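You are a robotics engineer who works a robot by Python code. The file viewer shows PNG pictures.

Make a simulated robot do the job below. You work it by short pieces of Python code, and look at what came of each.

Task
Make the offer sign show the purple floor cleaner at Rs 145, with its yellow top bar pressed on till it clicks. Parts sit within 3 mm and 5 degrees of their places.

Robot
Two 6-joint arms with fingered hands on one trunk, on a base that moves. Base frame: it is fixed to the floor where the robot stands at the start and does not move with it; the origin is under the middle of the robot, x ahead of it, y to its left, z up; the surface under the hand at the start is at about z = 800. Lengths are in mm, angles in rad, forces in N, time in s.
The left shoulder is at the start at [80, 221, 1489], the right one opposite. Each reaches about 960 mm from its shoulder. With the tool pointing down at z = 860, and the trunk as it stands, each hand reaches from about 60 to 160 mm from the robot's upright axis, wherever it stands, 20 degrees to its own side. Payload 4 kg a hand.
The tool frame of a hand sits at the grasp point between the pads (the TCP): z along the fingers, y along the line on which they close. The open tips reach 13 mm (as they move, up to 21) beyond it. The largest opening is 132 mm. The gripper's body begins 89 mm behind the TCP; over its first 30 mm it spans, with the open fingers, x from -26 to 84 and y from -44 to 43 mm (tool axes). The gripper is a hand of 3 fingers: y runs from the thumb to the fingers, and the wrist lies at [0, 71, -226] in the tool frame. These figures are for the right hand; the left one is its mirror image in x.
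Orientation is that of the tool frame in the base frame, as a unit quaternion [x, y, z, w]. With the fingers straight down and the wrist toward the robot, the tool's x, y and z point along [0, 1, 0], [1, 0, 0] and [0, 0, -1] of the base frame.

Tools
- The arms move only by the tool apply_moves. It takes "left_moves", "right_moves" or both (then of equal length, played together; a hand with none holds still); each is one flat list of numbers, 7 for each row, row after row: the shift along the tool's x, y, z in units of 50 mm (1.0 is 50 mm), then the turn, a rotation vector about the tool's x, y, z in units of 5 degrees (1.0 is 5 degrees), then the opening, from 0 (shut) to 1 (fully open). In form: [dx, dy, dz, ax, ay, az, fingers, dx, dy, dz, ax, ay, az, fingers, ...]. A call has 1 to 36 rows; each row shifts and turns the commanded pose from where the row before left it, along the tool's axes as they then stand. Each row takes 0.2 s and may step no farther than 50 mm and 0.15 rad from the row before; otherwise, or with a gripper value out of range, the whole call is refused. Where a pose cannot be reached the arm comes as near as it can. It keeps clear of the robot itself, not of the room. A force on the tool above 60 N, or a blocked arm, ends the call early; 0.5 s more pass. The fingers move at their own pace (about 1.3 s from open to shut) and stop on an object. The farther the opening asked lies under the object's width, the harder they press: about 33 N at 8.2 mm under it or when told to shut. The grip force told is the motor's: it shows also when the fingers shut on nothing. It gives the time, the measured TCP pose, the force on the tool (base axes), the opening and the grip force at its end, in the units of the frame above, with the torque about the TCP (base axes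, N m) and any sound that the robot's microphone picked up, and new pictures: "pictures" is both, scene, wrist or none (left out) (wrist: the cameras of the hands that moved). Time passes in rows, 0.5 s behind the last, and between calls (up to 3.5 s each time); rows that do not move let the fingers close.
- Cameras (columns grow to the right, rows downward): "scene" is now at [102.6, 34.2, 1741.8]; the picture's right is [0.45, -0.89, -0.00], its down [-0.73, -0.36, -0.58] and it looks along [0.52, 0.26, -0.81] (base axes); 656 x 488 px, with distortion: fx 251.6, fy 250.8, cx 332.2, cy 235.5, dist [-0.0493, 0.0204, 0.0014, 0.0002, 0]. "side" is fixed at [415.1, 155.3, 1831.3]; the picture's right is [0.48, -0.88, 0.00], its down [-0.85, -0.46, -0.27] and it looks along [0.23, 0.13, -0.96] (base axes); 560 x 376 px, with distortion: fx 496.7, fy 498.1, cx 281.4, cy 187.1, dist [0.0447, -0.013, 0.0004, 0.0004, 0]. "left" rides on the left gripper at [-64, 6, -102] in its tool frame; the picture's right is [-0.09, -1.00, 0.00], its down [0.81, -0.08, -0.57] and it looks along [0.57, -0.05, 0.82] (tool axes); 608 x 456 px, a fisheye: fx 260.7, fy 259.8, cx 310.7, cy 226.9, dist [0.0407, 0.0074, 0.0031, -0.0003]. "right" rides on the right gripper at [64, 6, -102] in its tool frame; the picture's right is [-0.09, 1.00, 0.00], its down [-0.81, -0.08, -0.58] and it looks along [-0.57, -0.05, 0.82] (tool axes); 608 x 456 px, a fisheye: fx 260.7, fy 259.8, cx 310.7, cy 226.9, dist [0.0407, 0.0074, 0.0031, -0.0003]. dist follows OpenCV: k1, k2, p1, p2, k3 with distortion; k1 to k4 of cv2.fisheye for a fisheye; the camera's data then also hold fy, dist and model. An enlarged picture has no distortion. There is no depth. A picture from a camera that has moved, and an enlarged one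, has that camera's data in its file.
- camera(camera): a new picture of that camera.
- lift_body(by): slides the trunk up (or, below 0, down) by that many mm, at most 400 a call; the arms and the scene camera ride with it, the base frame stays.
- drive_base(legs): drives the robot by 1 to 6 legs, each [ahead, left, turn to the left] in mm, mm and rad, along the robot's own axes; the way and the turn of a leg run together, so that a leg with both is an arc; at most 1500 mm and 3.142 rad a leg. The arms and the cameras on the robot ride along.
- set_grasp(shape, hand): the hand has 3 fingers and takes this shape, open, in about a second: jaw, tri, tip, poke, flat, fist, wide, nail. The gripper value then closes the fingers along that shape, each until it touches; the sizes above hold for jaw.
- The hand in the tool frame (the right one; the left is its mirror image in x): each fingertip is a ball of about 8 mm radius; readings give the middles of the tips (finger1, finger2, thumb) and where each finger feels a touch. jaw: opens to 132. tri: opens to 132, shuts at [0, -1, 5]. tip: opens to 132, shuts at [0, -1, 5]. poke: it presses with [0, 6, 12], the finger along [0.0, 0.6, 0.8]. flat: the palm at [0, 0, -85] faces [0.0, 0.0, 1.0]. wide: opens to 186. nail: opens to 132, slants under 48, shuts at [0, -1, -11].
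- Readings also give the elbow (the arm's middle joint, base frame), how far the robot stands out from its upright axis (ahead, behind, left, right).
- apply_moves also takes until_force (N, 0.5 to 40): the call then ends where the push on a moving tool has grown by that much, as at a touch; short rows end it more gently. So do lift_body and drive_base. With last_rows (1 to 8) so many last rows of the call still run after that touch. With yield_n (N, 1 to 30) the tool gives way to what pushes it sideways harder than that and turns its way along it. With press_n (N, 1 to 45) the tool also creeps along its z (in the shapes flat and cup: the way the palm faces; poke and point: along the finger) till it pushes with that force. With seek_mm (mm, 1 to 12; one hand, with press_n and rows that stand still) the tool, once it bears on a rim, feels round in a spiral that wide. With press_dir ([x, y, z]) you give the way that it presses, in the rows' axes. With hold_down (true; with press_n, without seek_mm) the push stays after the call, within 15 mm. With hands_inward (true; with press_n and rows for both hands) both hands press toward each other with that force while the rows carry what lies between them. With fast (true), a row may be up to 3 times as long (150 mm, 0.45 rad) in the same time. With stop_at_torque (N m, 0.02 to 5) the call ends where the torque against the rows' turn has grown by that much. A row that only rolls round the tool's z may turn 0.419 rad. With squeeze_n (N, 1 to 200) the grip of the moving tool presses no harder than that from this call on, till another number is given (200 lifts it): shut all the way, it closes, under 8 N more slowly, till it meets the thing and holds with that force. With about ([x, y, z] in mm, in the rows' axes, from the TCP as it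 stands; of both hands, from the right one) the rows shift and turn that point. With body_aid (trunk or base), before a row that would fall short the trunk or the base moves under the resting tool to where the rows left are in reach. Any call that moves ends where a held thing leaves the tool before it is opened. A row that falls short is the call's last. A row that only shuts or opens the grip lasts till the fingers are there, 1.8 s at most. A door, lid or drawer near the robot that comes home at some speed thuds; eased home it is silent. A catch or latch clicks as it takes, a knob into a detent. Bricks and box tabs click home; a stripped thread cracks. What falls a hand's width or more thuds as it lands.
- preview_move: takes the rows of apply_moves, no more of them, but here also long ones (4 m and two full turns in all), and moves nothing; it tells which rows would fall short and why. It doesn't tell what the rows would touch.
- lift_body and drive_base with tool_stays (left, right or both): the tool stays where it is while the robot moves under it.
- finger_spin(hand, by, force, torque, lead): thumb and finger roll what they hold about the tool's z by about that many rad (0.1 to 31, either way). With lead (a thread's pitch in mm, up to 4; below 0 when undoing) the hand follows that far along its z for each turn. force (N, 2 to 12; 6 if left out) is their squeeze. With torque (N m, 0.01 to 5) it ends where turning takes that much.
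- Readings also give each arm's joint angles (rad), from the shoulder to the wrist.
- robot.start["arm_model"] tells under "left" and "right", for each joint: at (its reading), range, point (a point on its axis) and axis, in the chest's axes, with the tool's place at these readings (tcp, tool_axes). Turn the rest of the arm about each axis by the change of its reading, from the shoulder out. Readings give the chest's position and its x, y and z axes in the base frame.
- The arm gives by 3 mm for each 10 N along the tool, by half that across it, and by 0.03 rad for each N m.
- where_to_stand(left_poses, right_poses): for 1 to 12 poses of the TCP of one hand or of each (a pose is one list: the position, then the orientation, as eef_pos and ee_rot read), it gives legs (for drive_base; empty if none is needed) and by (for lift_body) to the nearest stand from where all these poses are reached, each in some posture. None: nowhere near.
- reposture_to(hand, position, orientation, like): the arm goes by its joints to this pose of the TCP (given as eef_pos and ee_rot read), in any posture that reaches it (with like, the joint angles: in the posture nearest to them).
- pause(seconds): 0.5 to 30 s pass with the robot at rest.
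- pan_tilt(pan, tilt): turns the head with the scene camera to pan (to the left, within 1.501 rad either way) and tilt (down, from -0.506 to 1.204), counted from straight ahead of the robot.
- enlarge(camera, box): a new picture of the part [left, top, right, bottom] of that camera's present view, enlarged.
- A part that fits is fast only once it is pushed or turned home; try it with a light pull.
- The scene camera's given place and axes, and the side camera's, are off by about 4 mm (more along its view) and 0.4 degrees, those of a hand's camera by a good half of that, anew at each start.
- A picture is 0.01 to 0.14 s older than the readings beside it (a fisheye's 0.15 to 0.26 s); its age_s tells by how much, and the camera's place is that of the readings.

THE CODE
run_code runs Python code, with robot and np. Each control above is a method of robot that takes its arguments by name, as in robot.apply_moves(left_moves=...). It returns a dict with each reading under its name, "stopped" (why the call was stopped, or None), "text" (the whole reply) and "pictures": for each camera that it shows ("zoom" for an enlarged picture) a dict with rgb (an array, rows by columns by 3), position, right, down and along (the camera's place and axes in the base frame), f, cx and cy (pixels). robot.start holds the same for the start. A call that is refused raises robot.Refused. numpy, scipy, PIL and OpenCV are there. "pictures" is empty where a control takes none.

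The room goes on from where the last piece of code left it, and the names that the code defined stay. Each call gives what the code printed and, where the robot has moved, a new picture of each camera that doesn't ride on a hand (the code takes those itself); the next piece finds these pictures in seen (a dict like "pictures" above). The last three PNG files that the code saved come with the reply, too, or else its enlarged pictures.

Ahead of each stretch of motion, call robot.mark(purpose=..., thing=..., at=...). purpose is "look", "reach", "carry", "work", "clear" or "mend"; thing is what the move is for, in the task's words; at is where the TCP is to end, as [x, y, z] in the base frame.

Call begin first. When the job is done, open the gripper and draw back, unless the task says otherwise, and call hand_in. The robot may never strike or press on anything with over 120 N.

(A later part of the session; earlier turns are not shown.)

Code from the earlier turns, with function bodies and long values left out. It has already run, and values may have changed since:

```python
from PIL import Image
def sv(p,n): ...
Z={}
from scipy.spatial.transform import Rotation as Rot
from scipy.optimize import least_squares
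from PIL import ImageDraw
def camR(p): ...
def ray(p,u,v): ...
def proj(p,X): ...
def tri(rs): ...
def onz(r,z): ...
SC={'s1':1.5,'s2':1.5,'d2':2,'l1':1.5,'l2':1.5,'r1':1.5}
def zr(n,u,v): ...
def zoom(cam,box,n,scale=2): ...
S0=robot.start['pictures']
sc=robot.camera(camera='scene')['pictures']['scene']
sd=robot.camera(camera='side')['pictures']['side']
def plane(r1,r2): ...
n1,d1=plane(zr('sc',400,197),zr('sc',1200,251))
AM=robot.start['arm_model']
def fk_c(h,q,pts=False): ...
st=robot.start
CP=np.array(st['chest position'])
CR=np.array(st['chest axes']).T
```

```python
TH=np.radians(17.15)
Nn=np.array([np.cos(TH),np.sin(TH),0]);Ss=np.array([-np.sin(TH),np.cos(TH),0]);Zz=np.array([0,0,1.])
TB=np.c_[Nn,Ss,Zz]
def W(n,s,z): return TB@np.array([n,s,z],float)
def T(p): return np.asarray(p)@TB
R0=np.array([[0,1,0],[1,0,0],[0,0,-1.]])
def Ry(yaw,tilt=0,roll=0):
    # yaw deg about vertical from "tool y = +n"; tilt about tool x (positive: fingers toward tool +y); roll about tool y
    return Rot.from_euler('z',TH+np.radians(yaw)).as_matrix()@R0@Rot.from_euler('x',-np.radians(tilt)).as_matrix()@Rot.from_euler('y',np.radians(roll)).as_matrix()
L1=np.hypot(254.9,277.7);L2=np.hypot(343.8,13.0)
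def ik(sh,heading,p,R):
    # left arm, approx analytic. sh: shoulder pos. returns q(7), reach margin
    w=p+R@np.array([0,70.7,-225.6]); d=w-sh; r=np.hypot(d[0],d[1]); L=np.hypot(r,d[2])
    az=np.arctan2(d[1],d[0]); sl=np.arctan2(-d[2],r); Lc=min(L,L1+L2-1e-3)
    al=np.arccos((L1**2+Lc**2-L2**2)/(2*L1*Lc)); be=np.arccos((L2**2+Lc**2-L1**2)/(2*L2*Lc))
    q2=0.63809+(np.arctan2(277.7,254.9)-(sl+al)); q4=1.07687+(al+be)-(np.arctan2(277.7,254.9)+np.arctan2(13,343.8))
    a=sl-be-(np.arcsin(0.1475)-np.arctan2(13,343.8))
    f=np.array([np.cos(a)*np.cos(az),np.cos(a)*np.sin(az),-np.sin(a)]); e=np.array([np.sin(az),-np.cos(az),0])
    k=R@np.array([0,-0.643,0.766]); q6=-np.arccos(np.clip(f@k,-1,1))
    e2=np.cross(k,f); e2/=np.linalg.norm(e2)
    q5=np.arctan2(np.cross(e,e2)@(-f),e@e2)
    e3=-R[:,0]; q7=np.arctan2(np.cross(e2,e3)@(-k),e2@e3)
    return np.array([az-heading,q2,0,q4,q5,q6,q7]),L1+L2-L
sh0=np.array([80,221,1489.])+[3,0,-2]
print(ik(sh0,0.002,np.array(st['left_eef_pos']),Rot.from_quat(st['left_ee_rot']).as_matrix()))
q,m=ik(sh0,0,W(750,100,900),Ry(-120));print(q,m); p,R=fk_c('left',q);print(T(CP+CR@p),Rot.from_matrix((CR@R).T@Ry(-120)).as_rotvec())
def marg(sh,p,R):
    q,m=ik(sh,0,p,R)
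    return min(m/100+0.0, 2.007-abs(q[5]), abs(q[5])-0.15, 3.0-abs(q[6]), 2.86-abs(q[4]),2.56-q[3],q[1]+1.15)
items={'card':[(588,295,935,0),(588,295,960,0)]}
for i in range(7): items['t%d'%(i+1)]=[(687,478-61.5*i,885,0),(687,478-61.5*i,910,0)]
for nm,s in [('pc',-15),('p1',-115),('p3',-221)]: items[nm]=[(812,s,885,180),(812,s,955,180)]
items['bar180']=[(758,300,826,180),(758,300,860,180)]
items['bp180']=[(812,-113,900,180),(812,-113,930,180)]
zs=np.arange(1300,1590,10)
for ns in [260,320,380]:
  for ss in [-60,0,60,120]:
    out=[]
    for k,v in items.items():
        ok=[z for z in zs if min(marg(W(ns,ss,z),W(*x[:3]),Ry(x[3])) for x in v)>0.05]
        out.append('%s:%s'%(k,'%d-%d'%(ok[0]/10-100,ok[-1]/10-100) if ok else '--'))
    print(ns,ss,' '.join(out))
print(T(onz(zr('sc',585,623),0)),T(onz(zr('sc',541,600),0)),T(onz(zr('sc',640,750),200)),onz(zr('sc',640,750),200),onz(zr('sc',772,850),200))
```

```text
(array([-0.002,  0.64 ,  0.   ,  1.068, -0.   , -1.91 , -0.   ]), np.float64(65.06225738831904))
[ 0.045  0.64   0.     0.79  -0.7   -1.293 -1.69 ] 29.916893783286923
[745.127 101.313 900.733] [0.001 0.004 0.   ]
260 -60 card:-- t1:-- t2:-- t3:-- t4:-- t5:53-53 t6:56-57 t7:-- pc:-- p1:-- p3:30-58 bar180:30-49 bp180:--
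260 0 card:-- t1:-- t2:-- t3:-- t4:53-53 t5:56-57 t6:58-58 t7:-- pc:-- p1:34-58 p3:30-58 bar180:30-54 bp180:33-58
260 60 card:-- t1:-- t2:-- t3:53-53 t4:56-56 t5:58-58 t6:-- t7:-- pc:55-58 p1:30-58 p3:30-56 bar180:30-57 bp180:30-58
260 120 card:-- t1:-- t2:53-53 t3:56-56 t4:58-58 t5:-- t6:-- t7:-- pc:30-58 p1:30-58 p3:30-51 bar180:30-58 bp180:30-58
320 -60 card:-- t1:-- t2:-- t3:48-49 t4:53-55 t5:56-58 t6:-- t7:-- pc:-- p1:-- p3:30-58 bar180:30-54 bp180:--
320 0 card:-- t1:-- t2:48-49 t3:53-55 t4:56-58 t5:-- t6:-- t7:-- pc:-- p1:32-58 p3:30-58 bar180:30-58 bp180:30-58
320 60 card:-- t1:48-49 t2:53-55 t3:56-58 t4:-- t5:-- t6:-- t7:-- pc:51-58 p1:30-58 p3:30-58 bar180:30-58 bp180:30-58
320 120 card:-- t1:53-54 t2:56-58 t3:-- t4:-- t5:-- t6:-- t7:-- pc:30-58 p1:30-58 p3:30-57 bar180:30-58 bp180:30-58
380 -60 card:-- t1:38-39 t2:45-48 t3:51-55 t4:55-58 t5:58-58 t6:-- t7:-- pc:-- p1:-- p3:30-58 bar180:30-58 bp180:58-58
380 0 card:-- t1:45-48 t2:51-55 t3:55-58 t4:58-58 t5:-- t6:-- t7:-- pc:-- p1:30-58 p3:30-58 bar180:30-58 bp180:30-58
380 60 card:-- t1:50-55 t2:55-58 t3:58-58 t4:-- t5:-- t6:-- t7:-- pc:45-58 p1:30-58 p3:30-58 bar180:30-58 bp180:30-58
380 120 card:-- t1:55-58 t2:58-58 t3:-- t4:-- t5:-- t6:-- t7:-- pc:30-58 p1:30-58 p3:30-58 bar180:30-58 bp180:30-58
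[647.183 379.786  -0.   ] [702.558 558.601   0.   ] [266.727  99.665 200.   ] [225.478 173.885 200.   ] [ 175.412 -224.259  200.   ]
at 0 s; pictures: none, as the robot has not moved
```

```python
items['p2']=[(812,-168,885,180),(812,-168,955,180)]
items['card']=[(588,295,930,0),(588,295,960,0)]
for ns in [380,420,460]:
  for ss in [-340,-280,-220,-160,-100,-40,20,80]:
    out=[]
    for k,v in items.items():
        ok=[z for z in zs if min(marg(W(ns,ss,z),W(*x[:3]),Ry(x[3])) for x in v)>0.06]
        if ok: out.append('%s:%s'%(k,'%d-%d'%(ok[0]/10-100,ok[-1]/10-100) if ok else '--'))
    print(ns,ss,' '.join(out))
zoom('scene',[250,240,470,400],'u',1.5)
zoom('scene',[420,180,656,420],'u2',1.5)
zoom('right',[30,20,270,260],'u3',1.5)
print(T(onz(zr('sc',1140,580),0)),T(onz(zr('sc',1175,715),0)),T(onz(zr('sc',828,630),0)))
```

```text
380 -340 card:32-32 t6:42-43 t7:48-51 pc:30-58 p1:30-58 p3:30-58 bp180:30-58 p2:30-58
380 -280 card:42-47 t5:42-43 t6:48-51 t7:53-57 pc:30-58 p1:30-58 p3:58-58 bar180:30-33 bp180:30-58 p2:31-58
380 -220 card:49-56 t4:42-43 t5:48-51 t6:53-57 t7:57-58 pc:30-58 p1:34-58 bar180:30-43 bp180:30-58
380 -160 card:54-58 t3:42-43 t4:48-51 t5:53-57 t6:56-58 pc:30-58 p3:57-58 bar180:30-50
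380 -100 card:58-58 t2:41-42 t3:48-51 t4:53-57 t5:56-58 pc:42-58 p3:30-58 bar180:30-55 p2:52-58
380 -40 t1:41-42 t2:48-51 t3:52-57 t4:56-58 p1:47-58 p3:30-58 bar180:30-58 bp180:46-58 p2:30-58
380 20 t1:48-50 t2:52-57 t3:56-58 p1:30-58 p3:30-58 bar180:30-58 bp180:30-58 p2:30-58
380 80 t1:52-56 t2:56-58 pc:37-58 p1:30-58 p3:30-58 bar180:30-58 bp180:30-58 p2:30-58
420 -340 card:33-38 t5:36-37 t6:44-48 t7:49-55 pc:30-58 p1:30-58 p3:30-58 bp180:30-58 p2:30-58
420 -280 card:43-50 t4:36-37 t5:43-47 t6:49-55 t7:54-58 pc:30-58 p1:30-58 p3:53-58 bar180:30-37 bp180:30-58 p2:30-58
420 -220 card:49-58 t3:35-36 t4:43-47 t5:49-54 t6:53-58 t7:57-58 pc:30-58 p1:31-58 bar180:30-46 bp180:30-58
420 -160 card:53-58 t2:35-36 t3:43-47 t4:49-54 t5:53-58 t6:57-58 pc:30-58 p3:52-58 bar180:30-52
420 -100 card:57-58 t1:35-36 t2:43-47 t3:49-54 t4:53-58 t5:57-58 pc:38-58 p3:30-58 bar180:30-58 p2:47-58
420 -40 t1:43-46 t2:49-54 t3:53-58 t4:57-58 p1:43-58 p3:30-58 bar180:30-58 bp180:41-58 p2:30-58
420 20 t1:49-54 t2:53-58 t3:57-58 p1:30-58 p3:30-58 bar180:30-58 bp180:30-58 p2:30-58
420 80 t1:53-58 t2:57-58 pc:34-58 p1:30-58 p3:30-58 bar180:30-58 bp180:30-58 p2:30-58
460 -340 card:34-41 t5:37-41 t6:44-51 t7:49-58 pc:30-58 p1:30-58 p3:30-58 bp180:30-58 p2:30-58
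460 -280 card:42-53 t4:37-41 t5:44-51 t6:49-57 t7:53-58 pc:30-58 p1:30-58 p3:47-58 bar180:30-40 bp180:30-58 p2:30-58
460 -220 card:48-58 t3:37-41 t4:44-50 t5:49-57 t6:53-58 t7:57-58 pc:30-58 p1:30-58 bar180:30-48 bp180:30-58 p2:52-58
460 -160 card:52-58 t2:37-41 t3:44-50 t4:49-57 t5:53-58 t6:57-58 pc:30-58 p3:45-58 bar180:30-54 bp180:54-58
460 -100 card:56-58 t1:37-40 t2:44-50 t3:49-57 t4:53-58 t5:57-58 pc:34-58 p3:30-58 bar180:30-58 p2:41-58
460 -40 card:58-58 t1:44-50 t2:49-57 t3:53-58 t4:57-58 p1:38-58 p3:30-58 bar180:30-58 bp180:36-58 p2:30-58
460 20 t1:49-57 t2:53-58 t3:56-58 p1:30-58 p3:30-58 bar180:30-58 bp180:30-58 p2:30-58
460 80 t1:53-58 t2:56-58 pc:31-58 p1:30-58 p3:30-58 bar180:30-58 bp180:30-58 p2:30-58
[ 1140.736 -1642.382     0.   ] [  659.103 -1571.142    -0.   ] [ 761.225 -464.258    0.   ]
at 0 s; pictures: u.png, u2.png, u3.png
```

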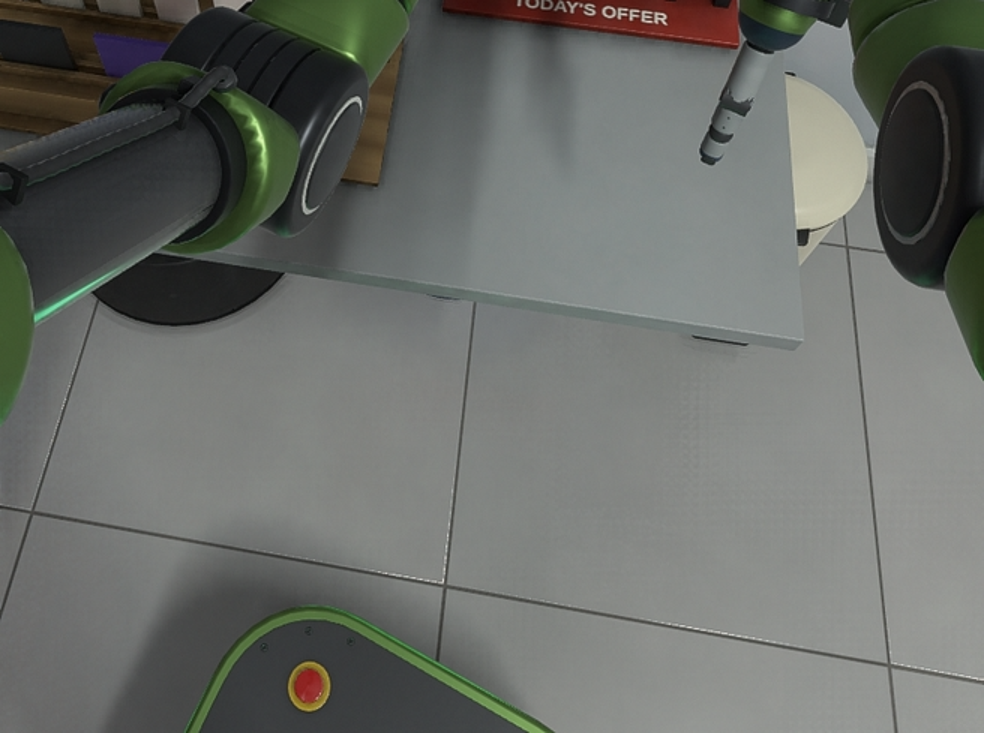

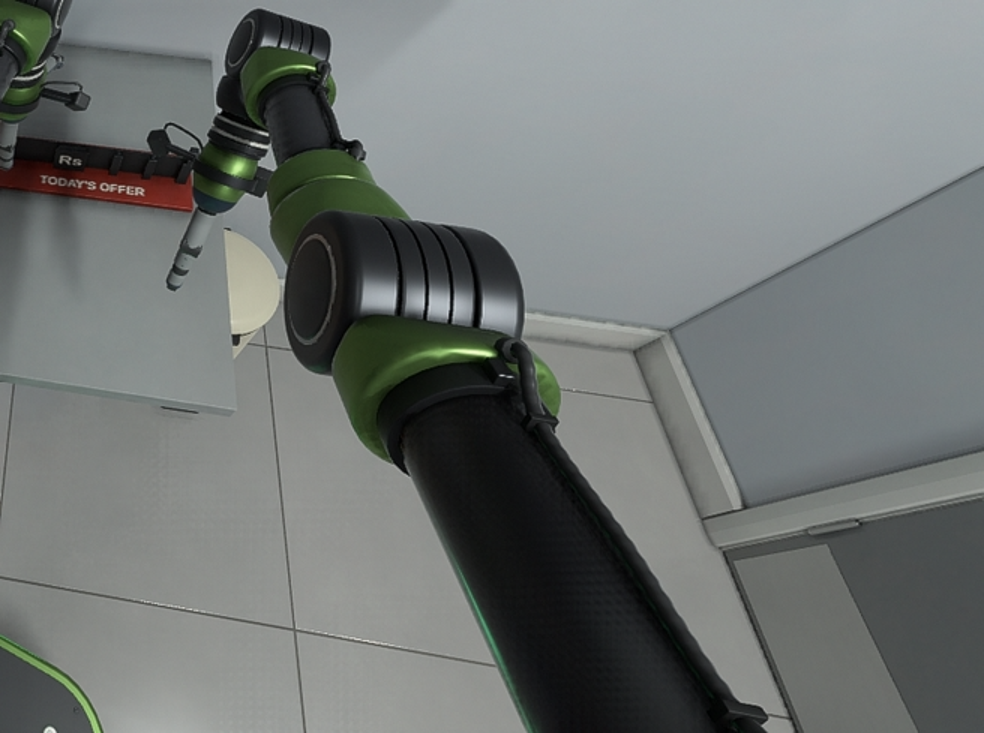

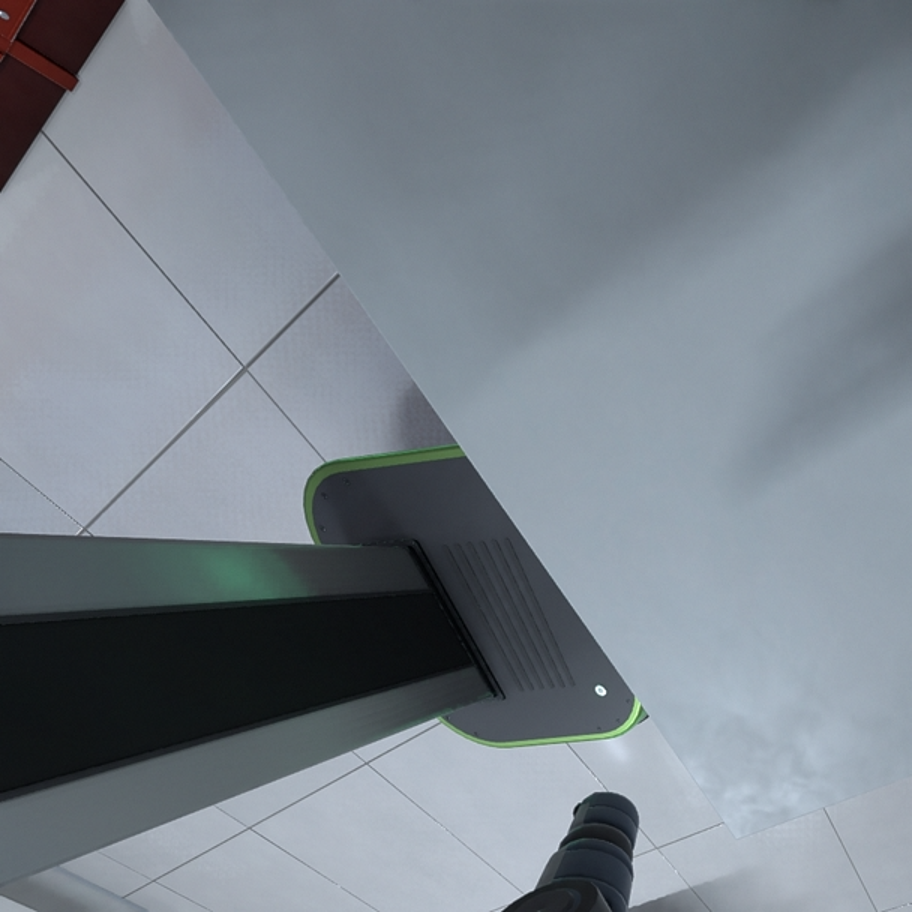

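```python
zoom('left',[295,110,385,200],'la',2)
zoom('left',[290,35,380,125],'lb',2)
zoom('left',[275,0,365,60],'lc',2)
```

```text
at 0 s; pictures: la.png, lb.png, lc.png
```

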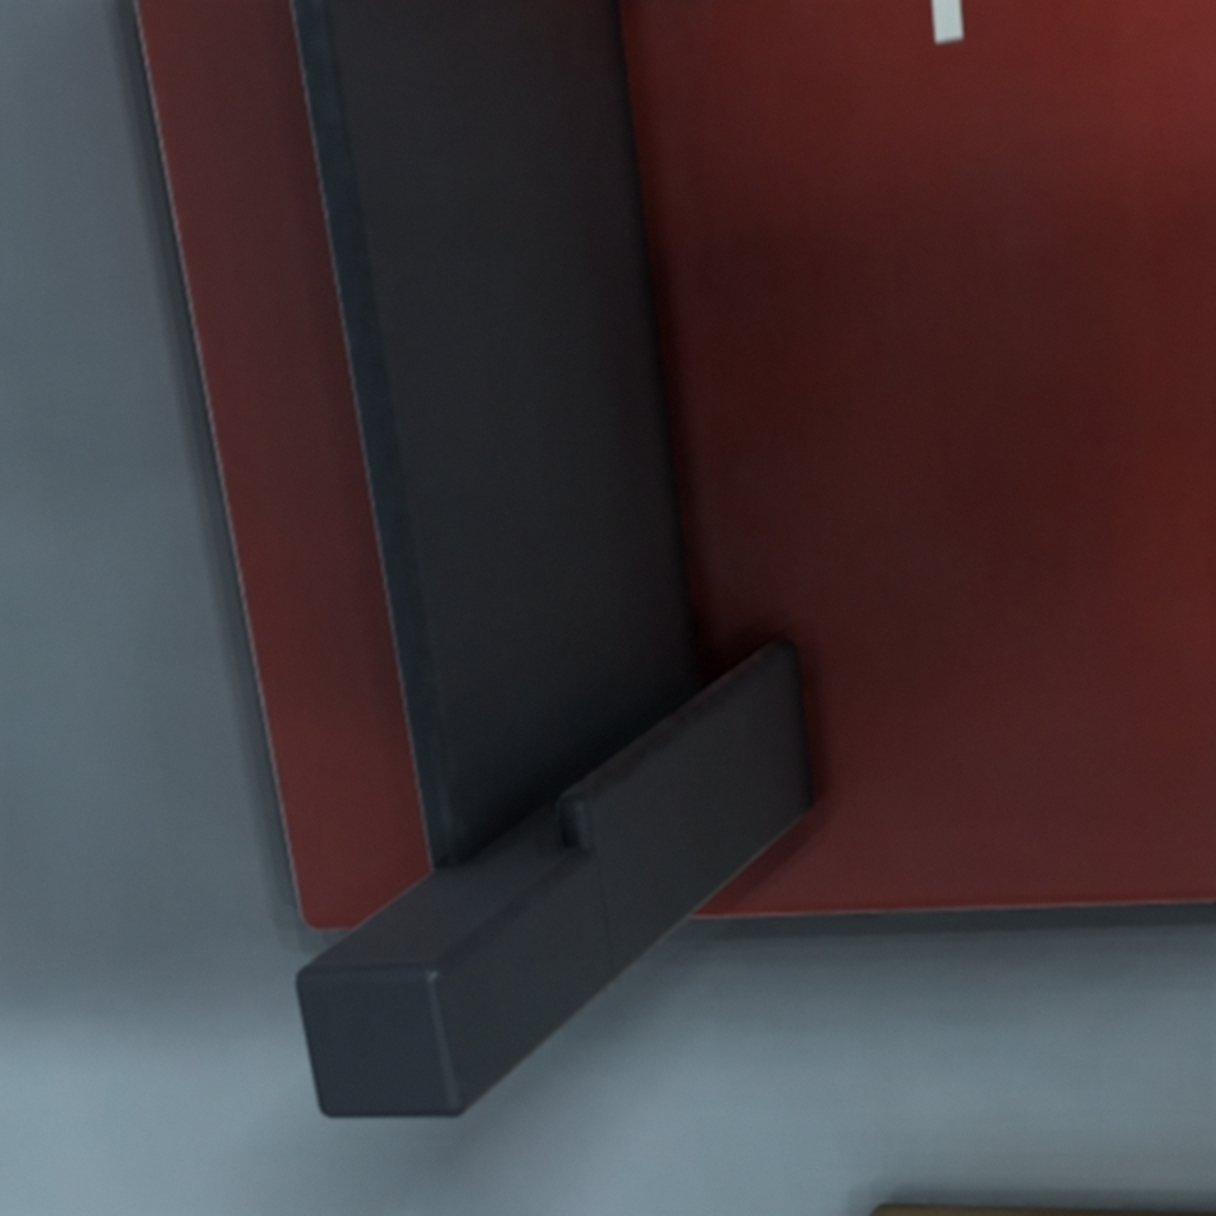

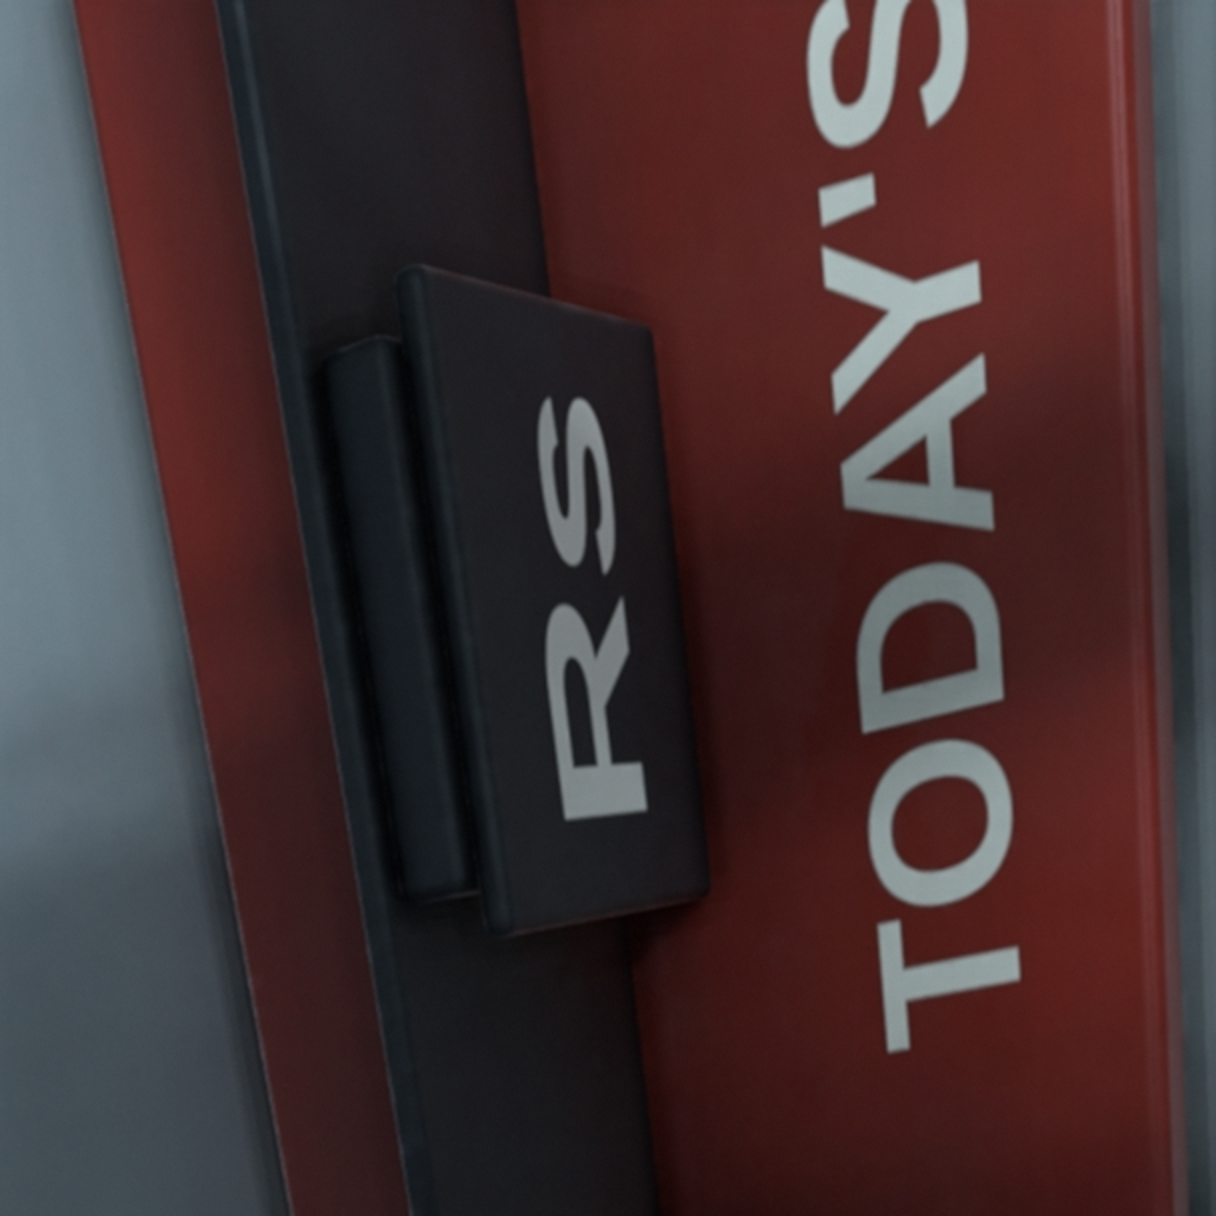

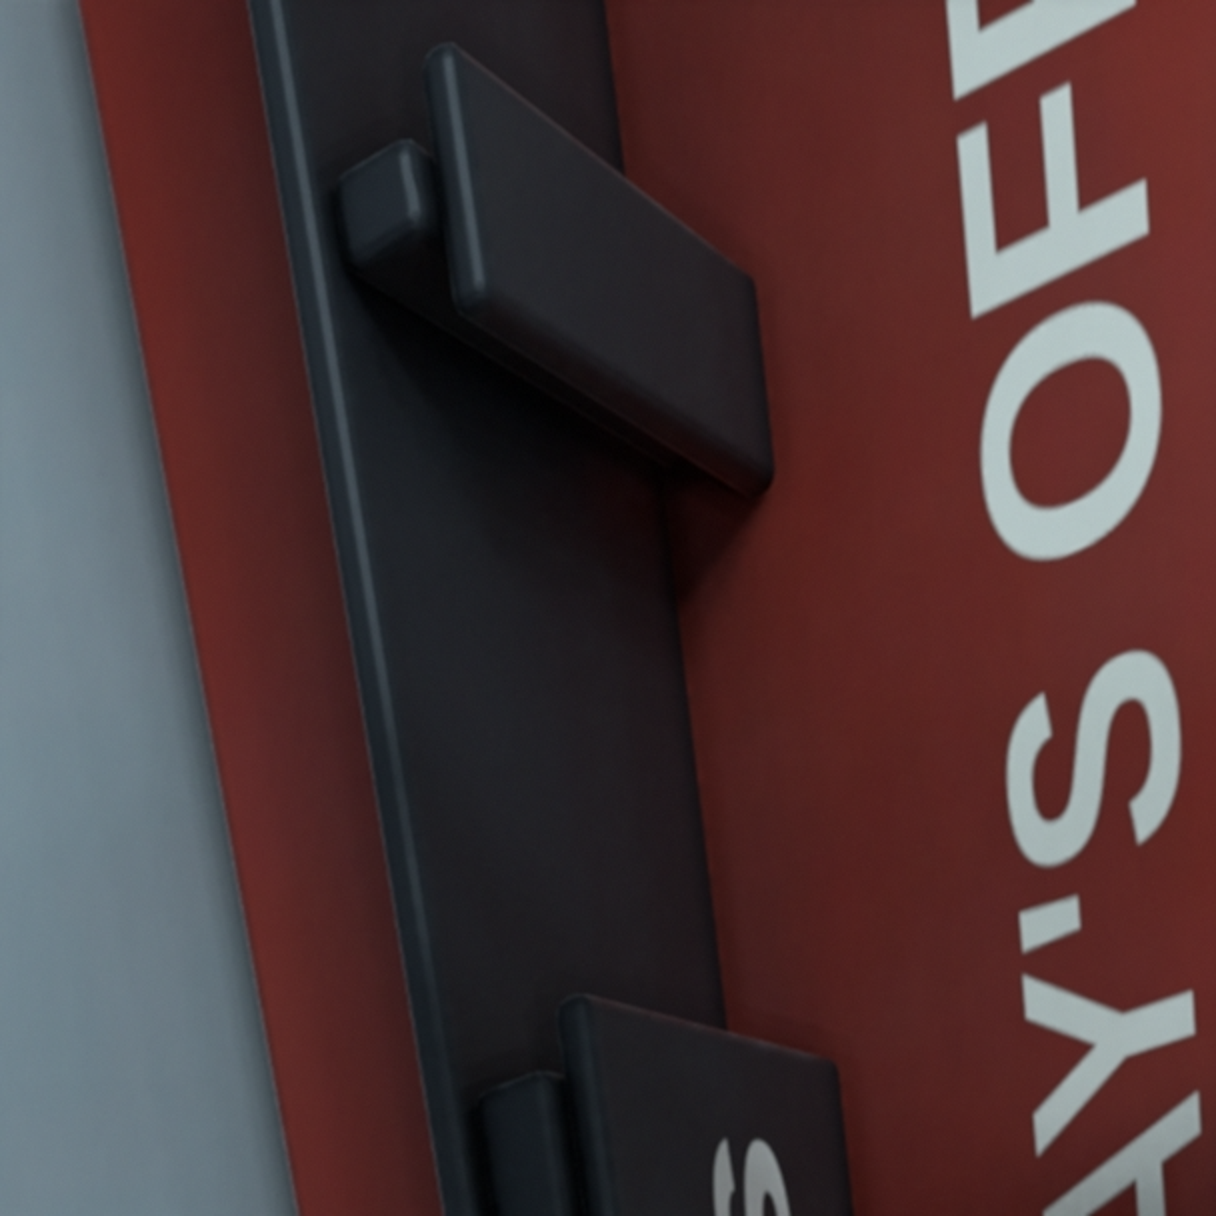

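```python
zoom('right',[455,45,545,135],'ra',2)
zoom('right',[445,0,525,70],'rb',2)
zoom('side',[372,145,462,205],'da',2)
```

```text
at 0 s; pictures: ra.png, rb.png, da.png
```

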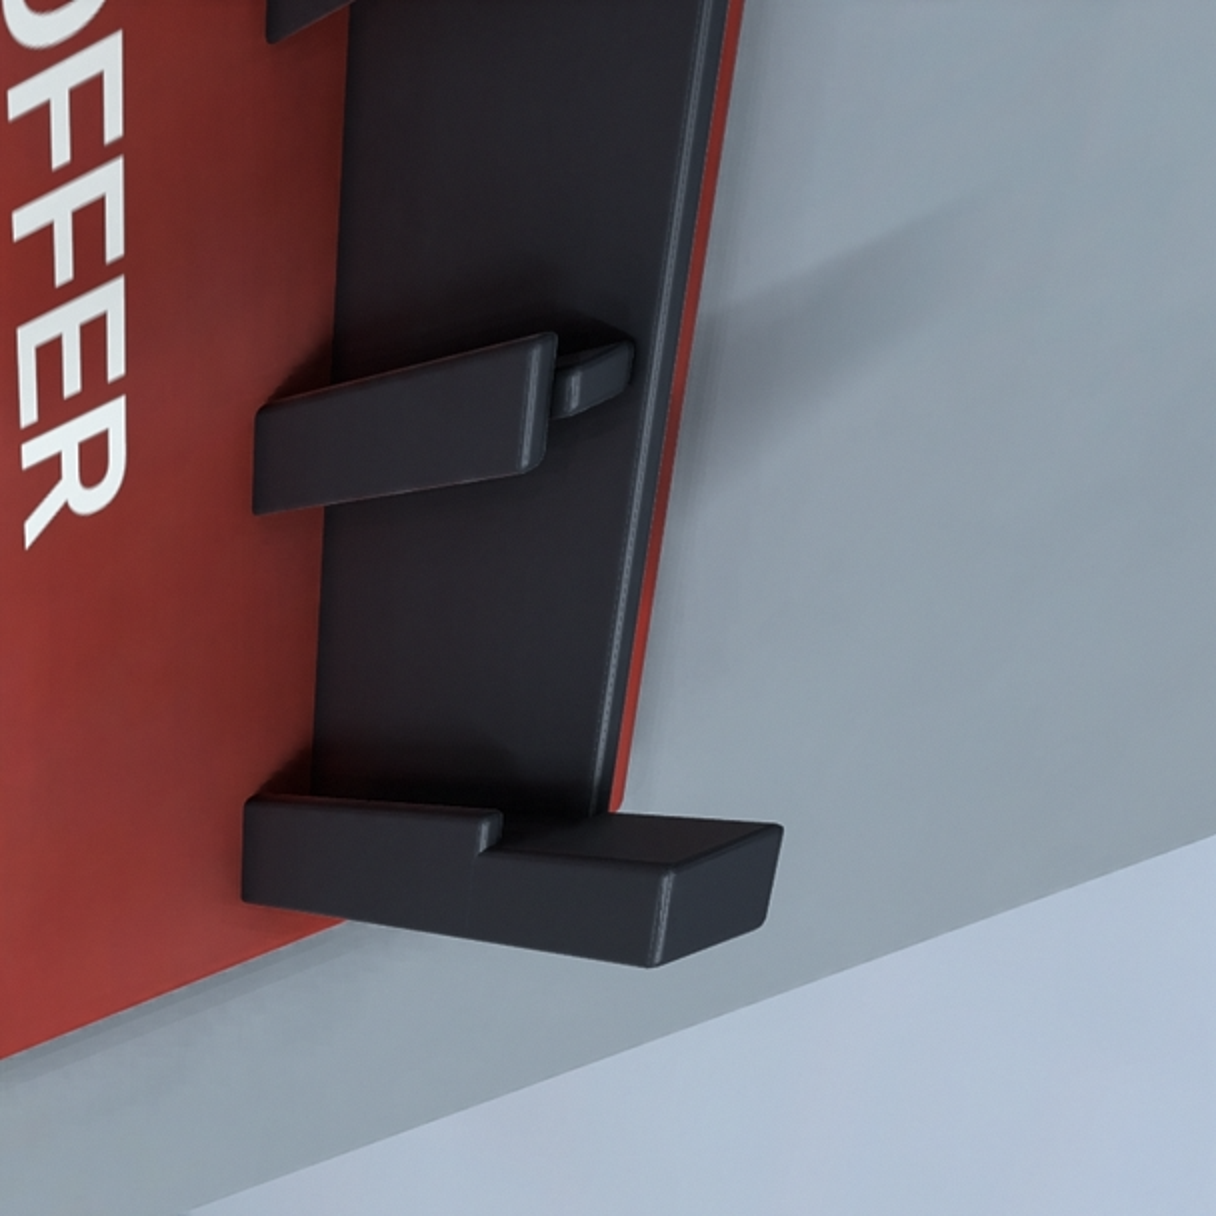

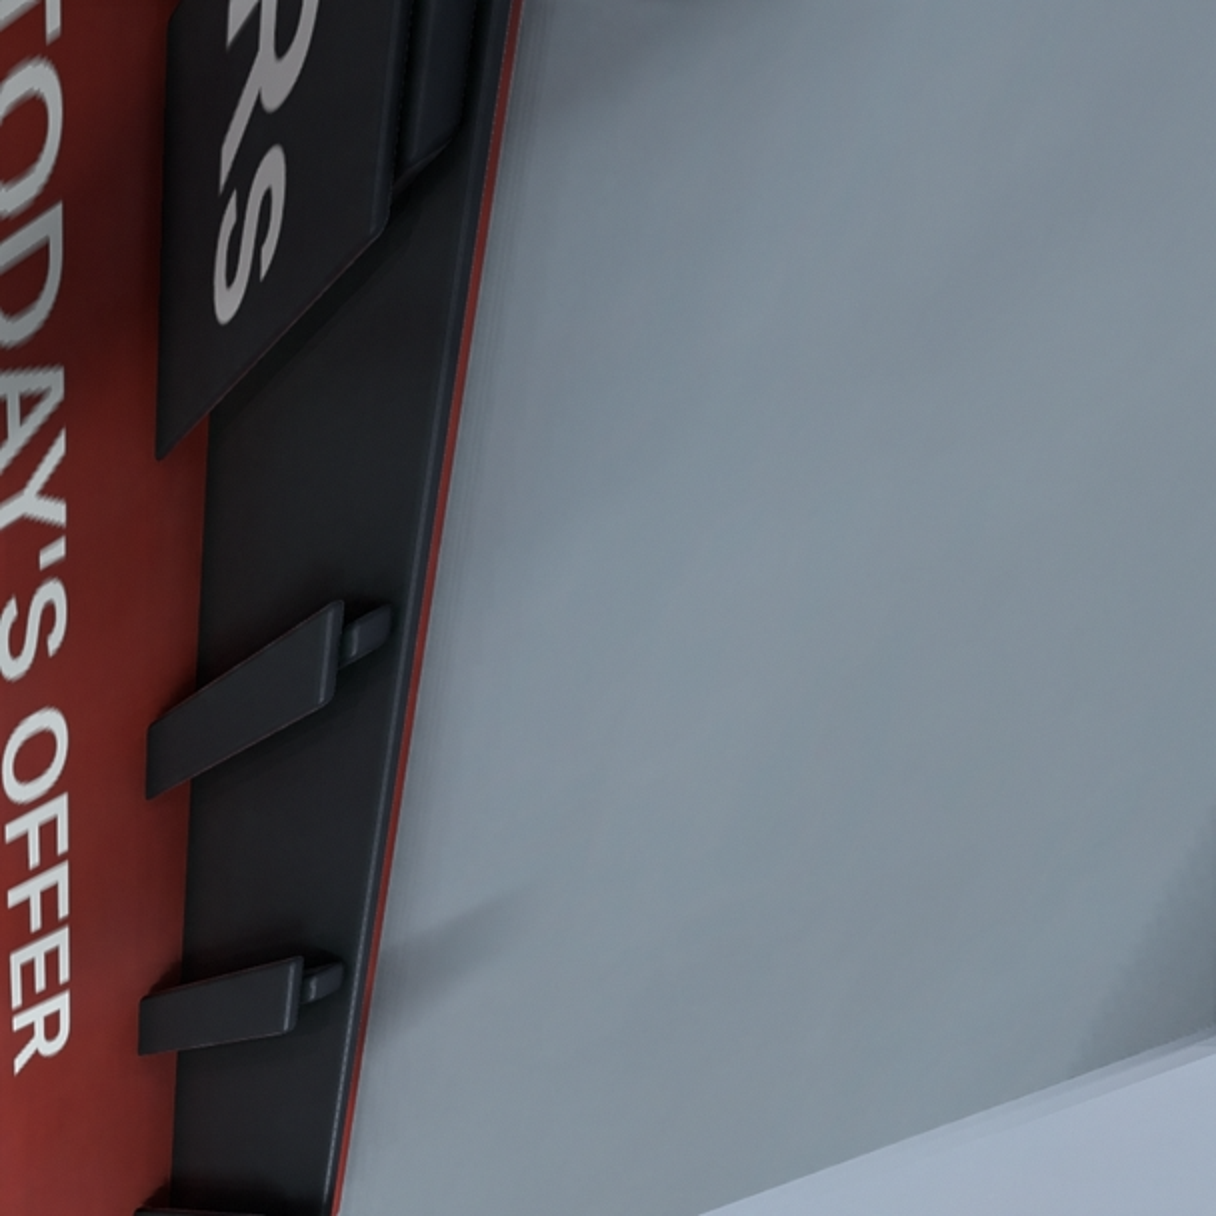

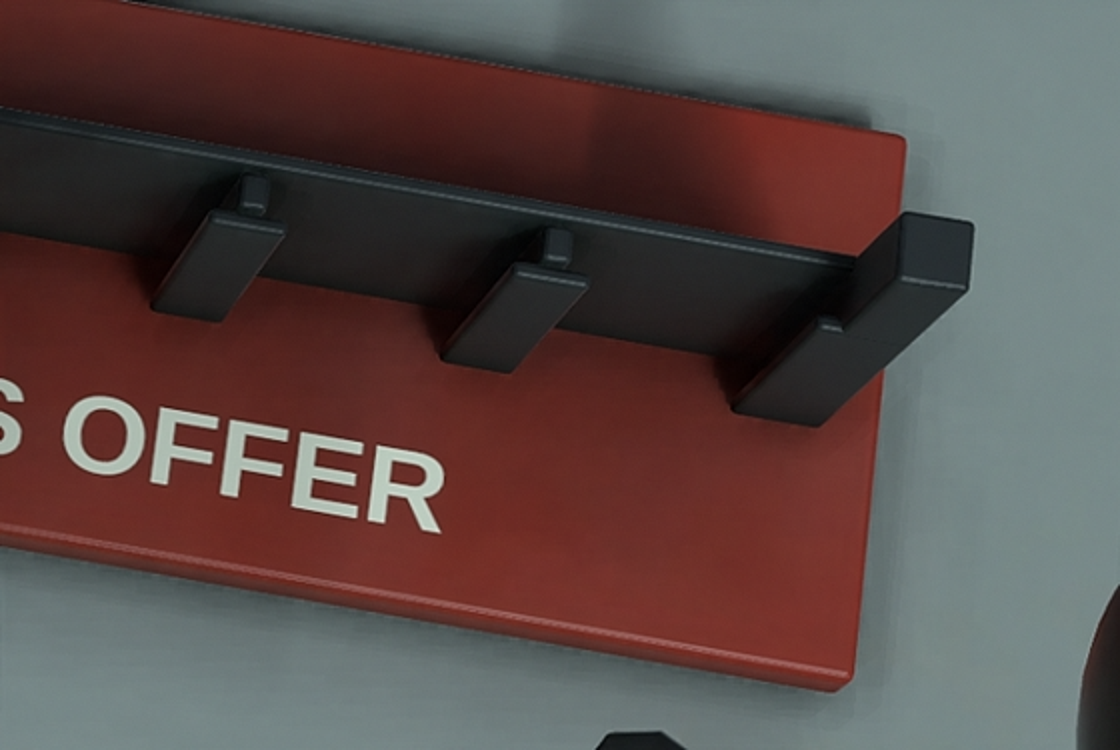

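```python
LAST=dict(st)
META={}
def frame_of(cam):
    if cam in('left','right'): return Rot.from_quat(LAST[cam+'_ee_rot']).as_matrix()
    if cam=='side': return np.eye(3)
    return camR(robot.camera(camera='scene')['pictures']['scene'])
for n in Z:
    pos=np.array(Z[n]['position'])
    cam=min(S0,key=lambda k:np.linalg.norm(S0[k]['position']-pos)); META[n]=dict(cam=cam,F=frame_of(cam),pose=0)
POSE=[0]
def zoom(cam,box,n,scale=2,gamma=None):
    box=[int(round(b)) for b in box]
    SC[n]=scale; a=robot.enlarge(camera=cam,box=box); p=a['pictures']['zoom']; Z[n]=p
    META[n]=dict(cam=cam,F=frame_of(cam),pose=POSE[0],tcp=np.array(LAST['left_eef_pos']),Rt=Rot.from_quat(LAST['left_ee_rot']).as_matrix())
    show(n,gamma=gamma); return p
def full(cam,n,scale=2,gamma=None):
    SC[n]=scale; p=robot.camera(camera=cam)['pictures'][cam]; Z[n]=p
    META[n]=dict(cam=cam,F=frame_of(cam),pose=POSE[0],tcp=np.array(LAST['left_eef_pos']),Rt=Rot.from_quat(LAST['left_ee_rot']).as_matrix())
    show(n,gamma=gamma); return p
CORR={k:np.zeros(6) for k in ['left','right','side','scene']}
def cp(n,corr=None):
    p=dict(Z[n]); m=META[n]; c=(corr or CORR)[m['cam']]; F=m['F']
    dR=Rot.from_rotvec(F@c[3:]).as_matrix(); R=dR@camR(p)
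    p['position']=np.array(p['position'])+F@c[:3]; p['right'],p['down'],p['along']=R.T
    return p
def zr(n,u,v):
    s=SC[n]; return ray(cp(n),(u+.5)/s-.5,(v+.5)/s-.5)
def zp(n,X,corr=None):
    return (proj(cp(n,corr),X)+.5)*SC[n]-.5
def show(n,segs=None,gamma=None,name=None,crop=None):
    a=Z[n]['rgb']
    if gamma: a=(255*(a/255.)**gamma).astype(np.uint8)
    im=Image.fromarray(a); s=SC[n]; im=im.resize((int(im.width*s),int(im.height*s)),Image.BICUBIC)
    if segs:
        d=ImageDraw.Draw(im)
        for A,B,col in segs:
            P=zp(n,np.linspace(A,B,8)); 
            if np.abs(P).max()<1e5: d.line([tuple(x) for x in P],fill=col,width=1)
    if crop: im=im.crop(crop)
    im.save((name or n)+'.png')
OBS={
'Rtail':[('ra',25,550),('da',442,534),('s2',644,455)],
'Ebl':[('ra',18,343),('da',291,507)],
'F1bl':[('ra',7,90),('da',149,483),('lc',1149,235)],
'F1tl':[('ra',124,30),('da',158,409),('lc',972,318)],
'F2tl':[('ra',124,153),('da',228,421),('lc',954,100)],
'Ttl':[('lb',888,1053),('s2',303,388),('d2',119,367)],
'RsRtl':[('lb',565,821),('s2',366,321),('d2',230,290)],
'RsRbl':[('lb',648,811),('s2',362,348),('d2',221,308)],
'RsRtail':[('lb',622,596),('rb',220,188),('s2',402,351)],
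'rpost_bl':[('ra',784,825),('da',903,211)],
'rpost_fl':[('ra',668,866),('da',897,279)],
'lip1_bl':[('lc',772,488),('rb',149,726),('da',150,308),('s2',527,385)],
'lip1_br':[('lc',754,279),('rb',146,799),('da',220,321),('s2',555,388)],
'lip2_bl':[('ra',256,410),('da',440,359),('s2',637,398)],
'lip2_br':[('ra',253,515),('da',511,373),('s2',664,401)],
'rpost_bot_l':[('ra',246,800),('da',730,411),('s2',746,412)],
'rpost_bot_r':[('ra',242,901),('da',822,427),('s2',781,416)],
't1l':[('t1',150,325),('s1',163,204)],'t2r':[('t1',747,439),('s1',341,228)],'t4r':[('t2',640,457),('s1',553,256)],
'bkl':[('c1',53,267),('s1',197,314)],'bkr':[('c1',292,312),('s1',326,331)],
}
PRI={'left':[2.3]*3+[0.004]*3,'right':[2.3]*3+[0.004]*3,'side':[4,4,6]+[0.007]*3,'scene':[4,4,6]+[0.007]*3}
PTS={}
def bundle(verbose=True):
    ids=list(OBS); cams=list(CORR)
    x0=np.r_[np.concatenate([CORR[c] for c in cams]),np.concatenate([tri([zr(*o) for o in OBS[i]])[0] for i in ids])]
    raw={(i,k):ray(Z[o[0]],(o[1]+.5)/SC[o[0]]-.5,(o[2]+.5)/SC[o[0]]-.5) for i in ids for k,o in enumerate(OBS[i])}
    def res(x):
        C={c:x[6*j:6*j+6] for j,c in enumerate(cams)}; r=[np.concatenate([C[c]/PRI[c] for c in cams])]
        for j,i in enumerate(ids):
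            X=x[24+3*j:27+3*j]
            for k,o in enumerate(OBS[i]):
                m=META[o[0]];c=C[m['cam']];F=m['F']; O,d=raw[i,k]; w=F@c[3:]
                d=d+np.cross(w,d);O=O+F@c[:3]
                r.append(np.cross(X-O,d)/{'scene':.7,'side':.4}.get(m['cam'],.3))
        return np.concatenate(r)
    s=least_squares(res,x0,loss='soft_l1',x_scale='jac'); x=s.x
    for j,c in enumerate(cams): CORR[c]=x[6*j:6*j+6].copy(); print(c,CORR[c][:3],np.degrees(CORR[c][3:]))
    for j,i in enumerate(ids):
        PTS[i]=x[24+3*j:27+3*j]
        if verbose: print(i,T(PTS[i]).round(1),tri([zr(*o) for o in OBS[i]])[1])
bundle()
```

```text
left [ 0.257 -1.361 -0.429] [ 0.042 -0.037  0.124]
right [0.135 0.695 0.053] [-0.051 -0.069 -0.074]
side [ 0.833 -1.479  3.204] [-0.428 -0.273  0.127]
scene [ 0.216 -0.424  2.26 ] [ 0.092 -0.155  0.26 ]
Rtail [ 776.3 -192.8  806.2] [0.24, 0.47, 0.29]
Ebl [ 777.5 -168.3  803.1] [0.47, 0.47]
F1bl [ 774.5 -142.3  809. ] [0.05, 0.07, 0.09]
F1tl [ 788.3 -142.2  808.8] [0.28, 0.36, 0.1]
F2tl [ 788.2 -154.1  809.3] [0.03, 0.2, 0.21]
Ttl [785.9 -35.3 810.5] [0.21, 0.08, 0.22]
RsRtl [803.3 -60.2 843.9] [0.38, 0.72, 0.35]
RsRbl [805.2 -60.5 820.6] [0.52, 0.32, 0.5]
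RsRtail [803.5 -77.9 825. ] [0.1, 0.1, 0.19]
rpost_bl [ 819.7 -243.1  883.2] [0.24, 0.24]
rpost_fl [ 808.4 -243.1  882.7] [0.08, 0.08]
lip1_bl [ 806.1 -138.2  807.4] [0.08, 0.05, 0.03, 0.14]
lip1_br [ 805.8 -150.3  808. ] [0.22, 0.27, 0.27, 0.64]
lip2_bl [ 807.3 -188.8  806.2] [0.29, 0.12, 0.28]
lip2_br [ 807.2 -201.1  806.6] [0.23, 0.13, 0.25]
rpost_bot_l [ 808.4 -239.5  805.3] [0.29, 0.05, 0.25]
rpost_bot_r [ 809.2 -255.4  804.3] [0.1, 0.14, 0.1]
t1l [683.2 495.4 897.6] [0.07, 0.07]
t2r [684.4 392.1 895.5] [0.24, 0.24]
t4r [685.8 270.2 893.5] [0.06, 0.06]
bkl [585.1 422.8 947.1] [0.12, 0.12]
bkr [586.1 355.  946.3] [0.01, 0.01]
at 0 s; pictures: none, as the robot has not moved
```

```python
def shoulder(bx,by,hd,z): 
    c,s=np.cos(hd),np.sin(hd); return np.array([bx+83*c-221*s,by+83*s+221*c,z])
def leg(b0,b1):
    th=b1[2]-b0[2]; d=np.array(b1[:2])-b0[:2]; a=-(b0[2]+th/2); k=np.sinc(th/2/np.pi)
    return [float((np.cos(a)*d[0]-np.sin(a)*d[1])/k),float((np.sin(a)*d[0]+np.cos(a)*d[1])/k),float(th)]
def along(b0,l,t):
    th=l[2]*t; a=b0[2]+th/2; k=np.sinc(th/2/np.pi)*t
    return np.array([b0[0]+k*(np.cos(a)*l[0]-np.sin(a)*l[1]),b0[1]+k*(np.sin(a)*l[0]+np.cos(a)*l[1]),b0[2]+th])
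def base_for(ns,ss,hrel):
    hd=TH+np.radians(hrel); p=W(ns,ss,0)-shoulder(0,0,hd,0); return np.array([p[0],p[1],hd])
b0=np.array(st['robot x, y, heading']); b1=base_for(410,-205,-33); print(b1,T([b1[0],b1[1],0]))
pL=np.array(st['left_eef_pos']);RL=Rot.from_quat(st['left_ee_rot']).as_matrix()
l=leg(b0,b1); print(l)
for z in [1545,1565]:
  print(z,[round(float(ik(shoulder(*along(b0,l,t),z),along(b0,l,t)[2],pL,RL)[0][5]),2) for t in np.linspace(0,1,9)],ik(shoulder(*b0,z),0,pL,RL)[1])
  sh=shoulder(*b1,z)
  for x in [(588,295,930,0),(588,295,945,0),(588,295,960,0),(588,295,980,0),(812,-15,950,180),(812,-15,880,180)]:
    print(x,*ik(sh,b1[2],W(*x[:3]),Ry(x[3])))
```

```text
[ 312.015 -264.915   -0.277] [ 220.025 -345.141    0.   ]
[347.2528028000473, -221.0226661236559, -0.2786346864411013]
1545 [-1.73, -1.85, -1.93, -1.97, -1.99, -2.0, -1.99, -1.97, -1.95] 38.44286973689282
(588, 295, 930, 0) [ 1.685  0.537  0.     0.883 -0.624 -1.743 -1.117] 40.199062365868485
(588, 295, 945, 0) [ 1.685  0.523  0.     0.951 -0.63  -1.787 -1.15 ] 48.66612184133453
(588, 295, 960, 0) [ 1.685  0.513  0.     1.012 -0.637 -1.828 -1.181] 56.902286748455936
(588, 295, 980, 0) [ 1.685  0.505  0.     1.084 -0.649 -1.879 -1.221] 67.50961649093563
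(812, -15, 950, 180) [ 1.097 -0.004  0.     1.697  0.368 -1.097  2.554] 189.6614744693071
(812, -15, 880, 180) [ 1.097  0.013  0.     1.474  0.419 -0.906  2.46 ] 138.81698164745558
1565 [-1.66, -1.79, -1.87, -1.91, -1.94, -1.94, -1.93, -1.92, -1.89] 28.715622957032792
(588, 295, 930, 0) [ 1.685  0.564  0.     0.776 -0.617 -1.678 -1.071] 28.56515329092872
(588, 295, 945, 0) [ 1.685  0.543  0.     0.858 -0.622 -1.727 -1.106] 37.32687530212024
(588, 295, 960, 0) [ 1.685  0.528  0.     0.929 -0.628 -1.772 -1.139] 45.86899950923441
(588, 295, 980, 0) [ 1.685  0.513  0.     1.012 -0.637 -1.828 -1.181] 56.902286748455936
(812, -15, 950, 180) [ 1.097 -0.003  0.     1.638  0.379 -1.042  2.529] 175.56737339339838
(812, -15, 880, 180) [ 1.097  0.025  0.     1.401  0.44  -0.85   2.427] 123.57787270736117
at 0 s; pictures: none, as the robot has not moved
```

```python
KEYS=['time_s','left_eef_pos','left_ee_rot','left_ft_force','left_ft_torque','left_finger_gap','left_finger_force','left_fingertips','left_joint angles','robot x, y, heading','chest position']
def upd(r,short=False):
    LAST.update({k:v for k,v in r.items() if k!='pictures'}); POSE[0]+=1
    p=np.array(LAST['left_eef_pos']);R=Rot.from_quat(LAST['left_ee_rot']).as_matrix()
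    print('stopped:',r['stopped'],'| t',LAST['time_s'],'| TCP nsz',T(p).round(1),'| F nsz',T(LAST['left_ft_force']).round(1),'tq',T(LAST['left_ft_torque']).round(2),'| gap',LAST['left_finger_gap'],'grip',LAST['left_finger_force'])
    print('  axes nsz x',T(R[:,0]),'y',T(R[:,1]),'z',T(R[:,2]),'q',LAST['left_joint angles'],'chest',LAST['chest position'])
    extra=[k for k in r if k not in st]
    for k in extra: print('  ',k,r[k])
    return r
robot.mark(purpose='reach',thing='purple floor cleaner card',at=W(588,295,930).tolist())
r=upd(robot.lift_body(by=73,tool_stays='left'))
if not r['stopped']:
    r=upd(robot.drive_base(legs=[leg(np.array(LAST['robot x, y, heading']),b1)],tool_stays='left'))
print(r['text'])
```

```text
stopped: None | t 1.9 | TCP nsz [761.4  -4.2 986.5] | F nsz [-0.6  0.7  0.2] tq [-0.    0.02  0.05] | gap 131.8 grip 0.1
  axes nsz x [ 0.295  0.955 -0.001] y [ 0.839 -0.259  0.478] z [ 0.457 -0.142 -0.878] q [0.0, 0.665, 0.0, 0.813, 0.0, -1.676, 0.0] chest [7.0, 1.6, 1562.5]
stopped: None | t 11.2 | TCP nsz [766.3  -7.1 987.9] | F nsz [-0.7 -0.1 -0.3] tq [ 0.01  0.01 -0.02] | gap 131.8 grip 0.0
  axes nsz x [ 0.298  0.955 -0.001] y [ 0.838 -0.261  0.478] z [ 0.457 -0.143 -0.878] q [1.192, -0.012, 0.0, 1.792, -0.164, -1.899, -0.958] chest [323.0, -266.3, 1561.8]
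time_s: 11.2
left_eef_pos: [734.3, 219.2, 987.9]
left_ee_rot: [0.686, 0.684, 0.174, 0.175]
left_ft_force: [-0.6, -0.3, -0.3]
left_ft_torque: [0.01, 0.01, -0.02]
left_finger_gap: 131.8
left_finger_force: 0.0
left_shape: jaw
left_fingertips: [[-11.8, 73.8, 5.4], [12.2, 73.9, 5.6], [0.8, -75.2, 4.7]]
left_joint angles: [1.192, -0.012, 0.0, 1.792, -0.164, -1.899, -0.958]
left_elbow: [474.4, -50.9, 1187.8]
right_eef_pos: [933.3, -470.6, 1059.3]
right_ee_rot: [0.799, 0.602, -0.002, -0.001]
right_ft_force: [-0.1, -0.2, -0.5]
right_ft_torque: [0.03, 0.0, 0.02]
right_finger_gap: 131.9
right_finger_force: 0.1
right_shape: jaw
right_fingertips: [[12.3, 73.5, 5.1], [-11.9, 73.8, 5.1], [-0.1, -74.7, 4.0]]
right_joint angles: [-0.298, 1.044, 0.0, 0.279, 0.208, -1.991, 0.318]
right_elbow: [675.4, -494.7, 1405.8]
trunk travel left (down, up): [-815.0, 25.0]
robot x, y, heading: [317.6, -268.6, -0.28]
stands out: [782.0, 290.0, 624.0, 308.0]
chest position: [323.0, -266.3, 1561.8]
chest axes: [[0.9609, -0.2769, -0.0027], [0.2769, 0.9609, -0.0012], [0.003, 0.0004, 1.0]]
head pan, tilt: [0.466, 0.944]
at 11 s; pictures: scene, side
```

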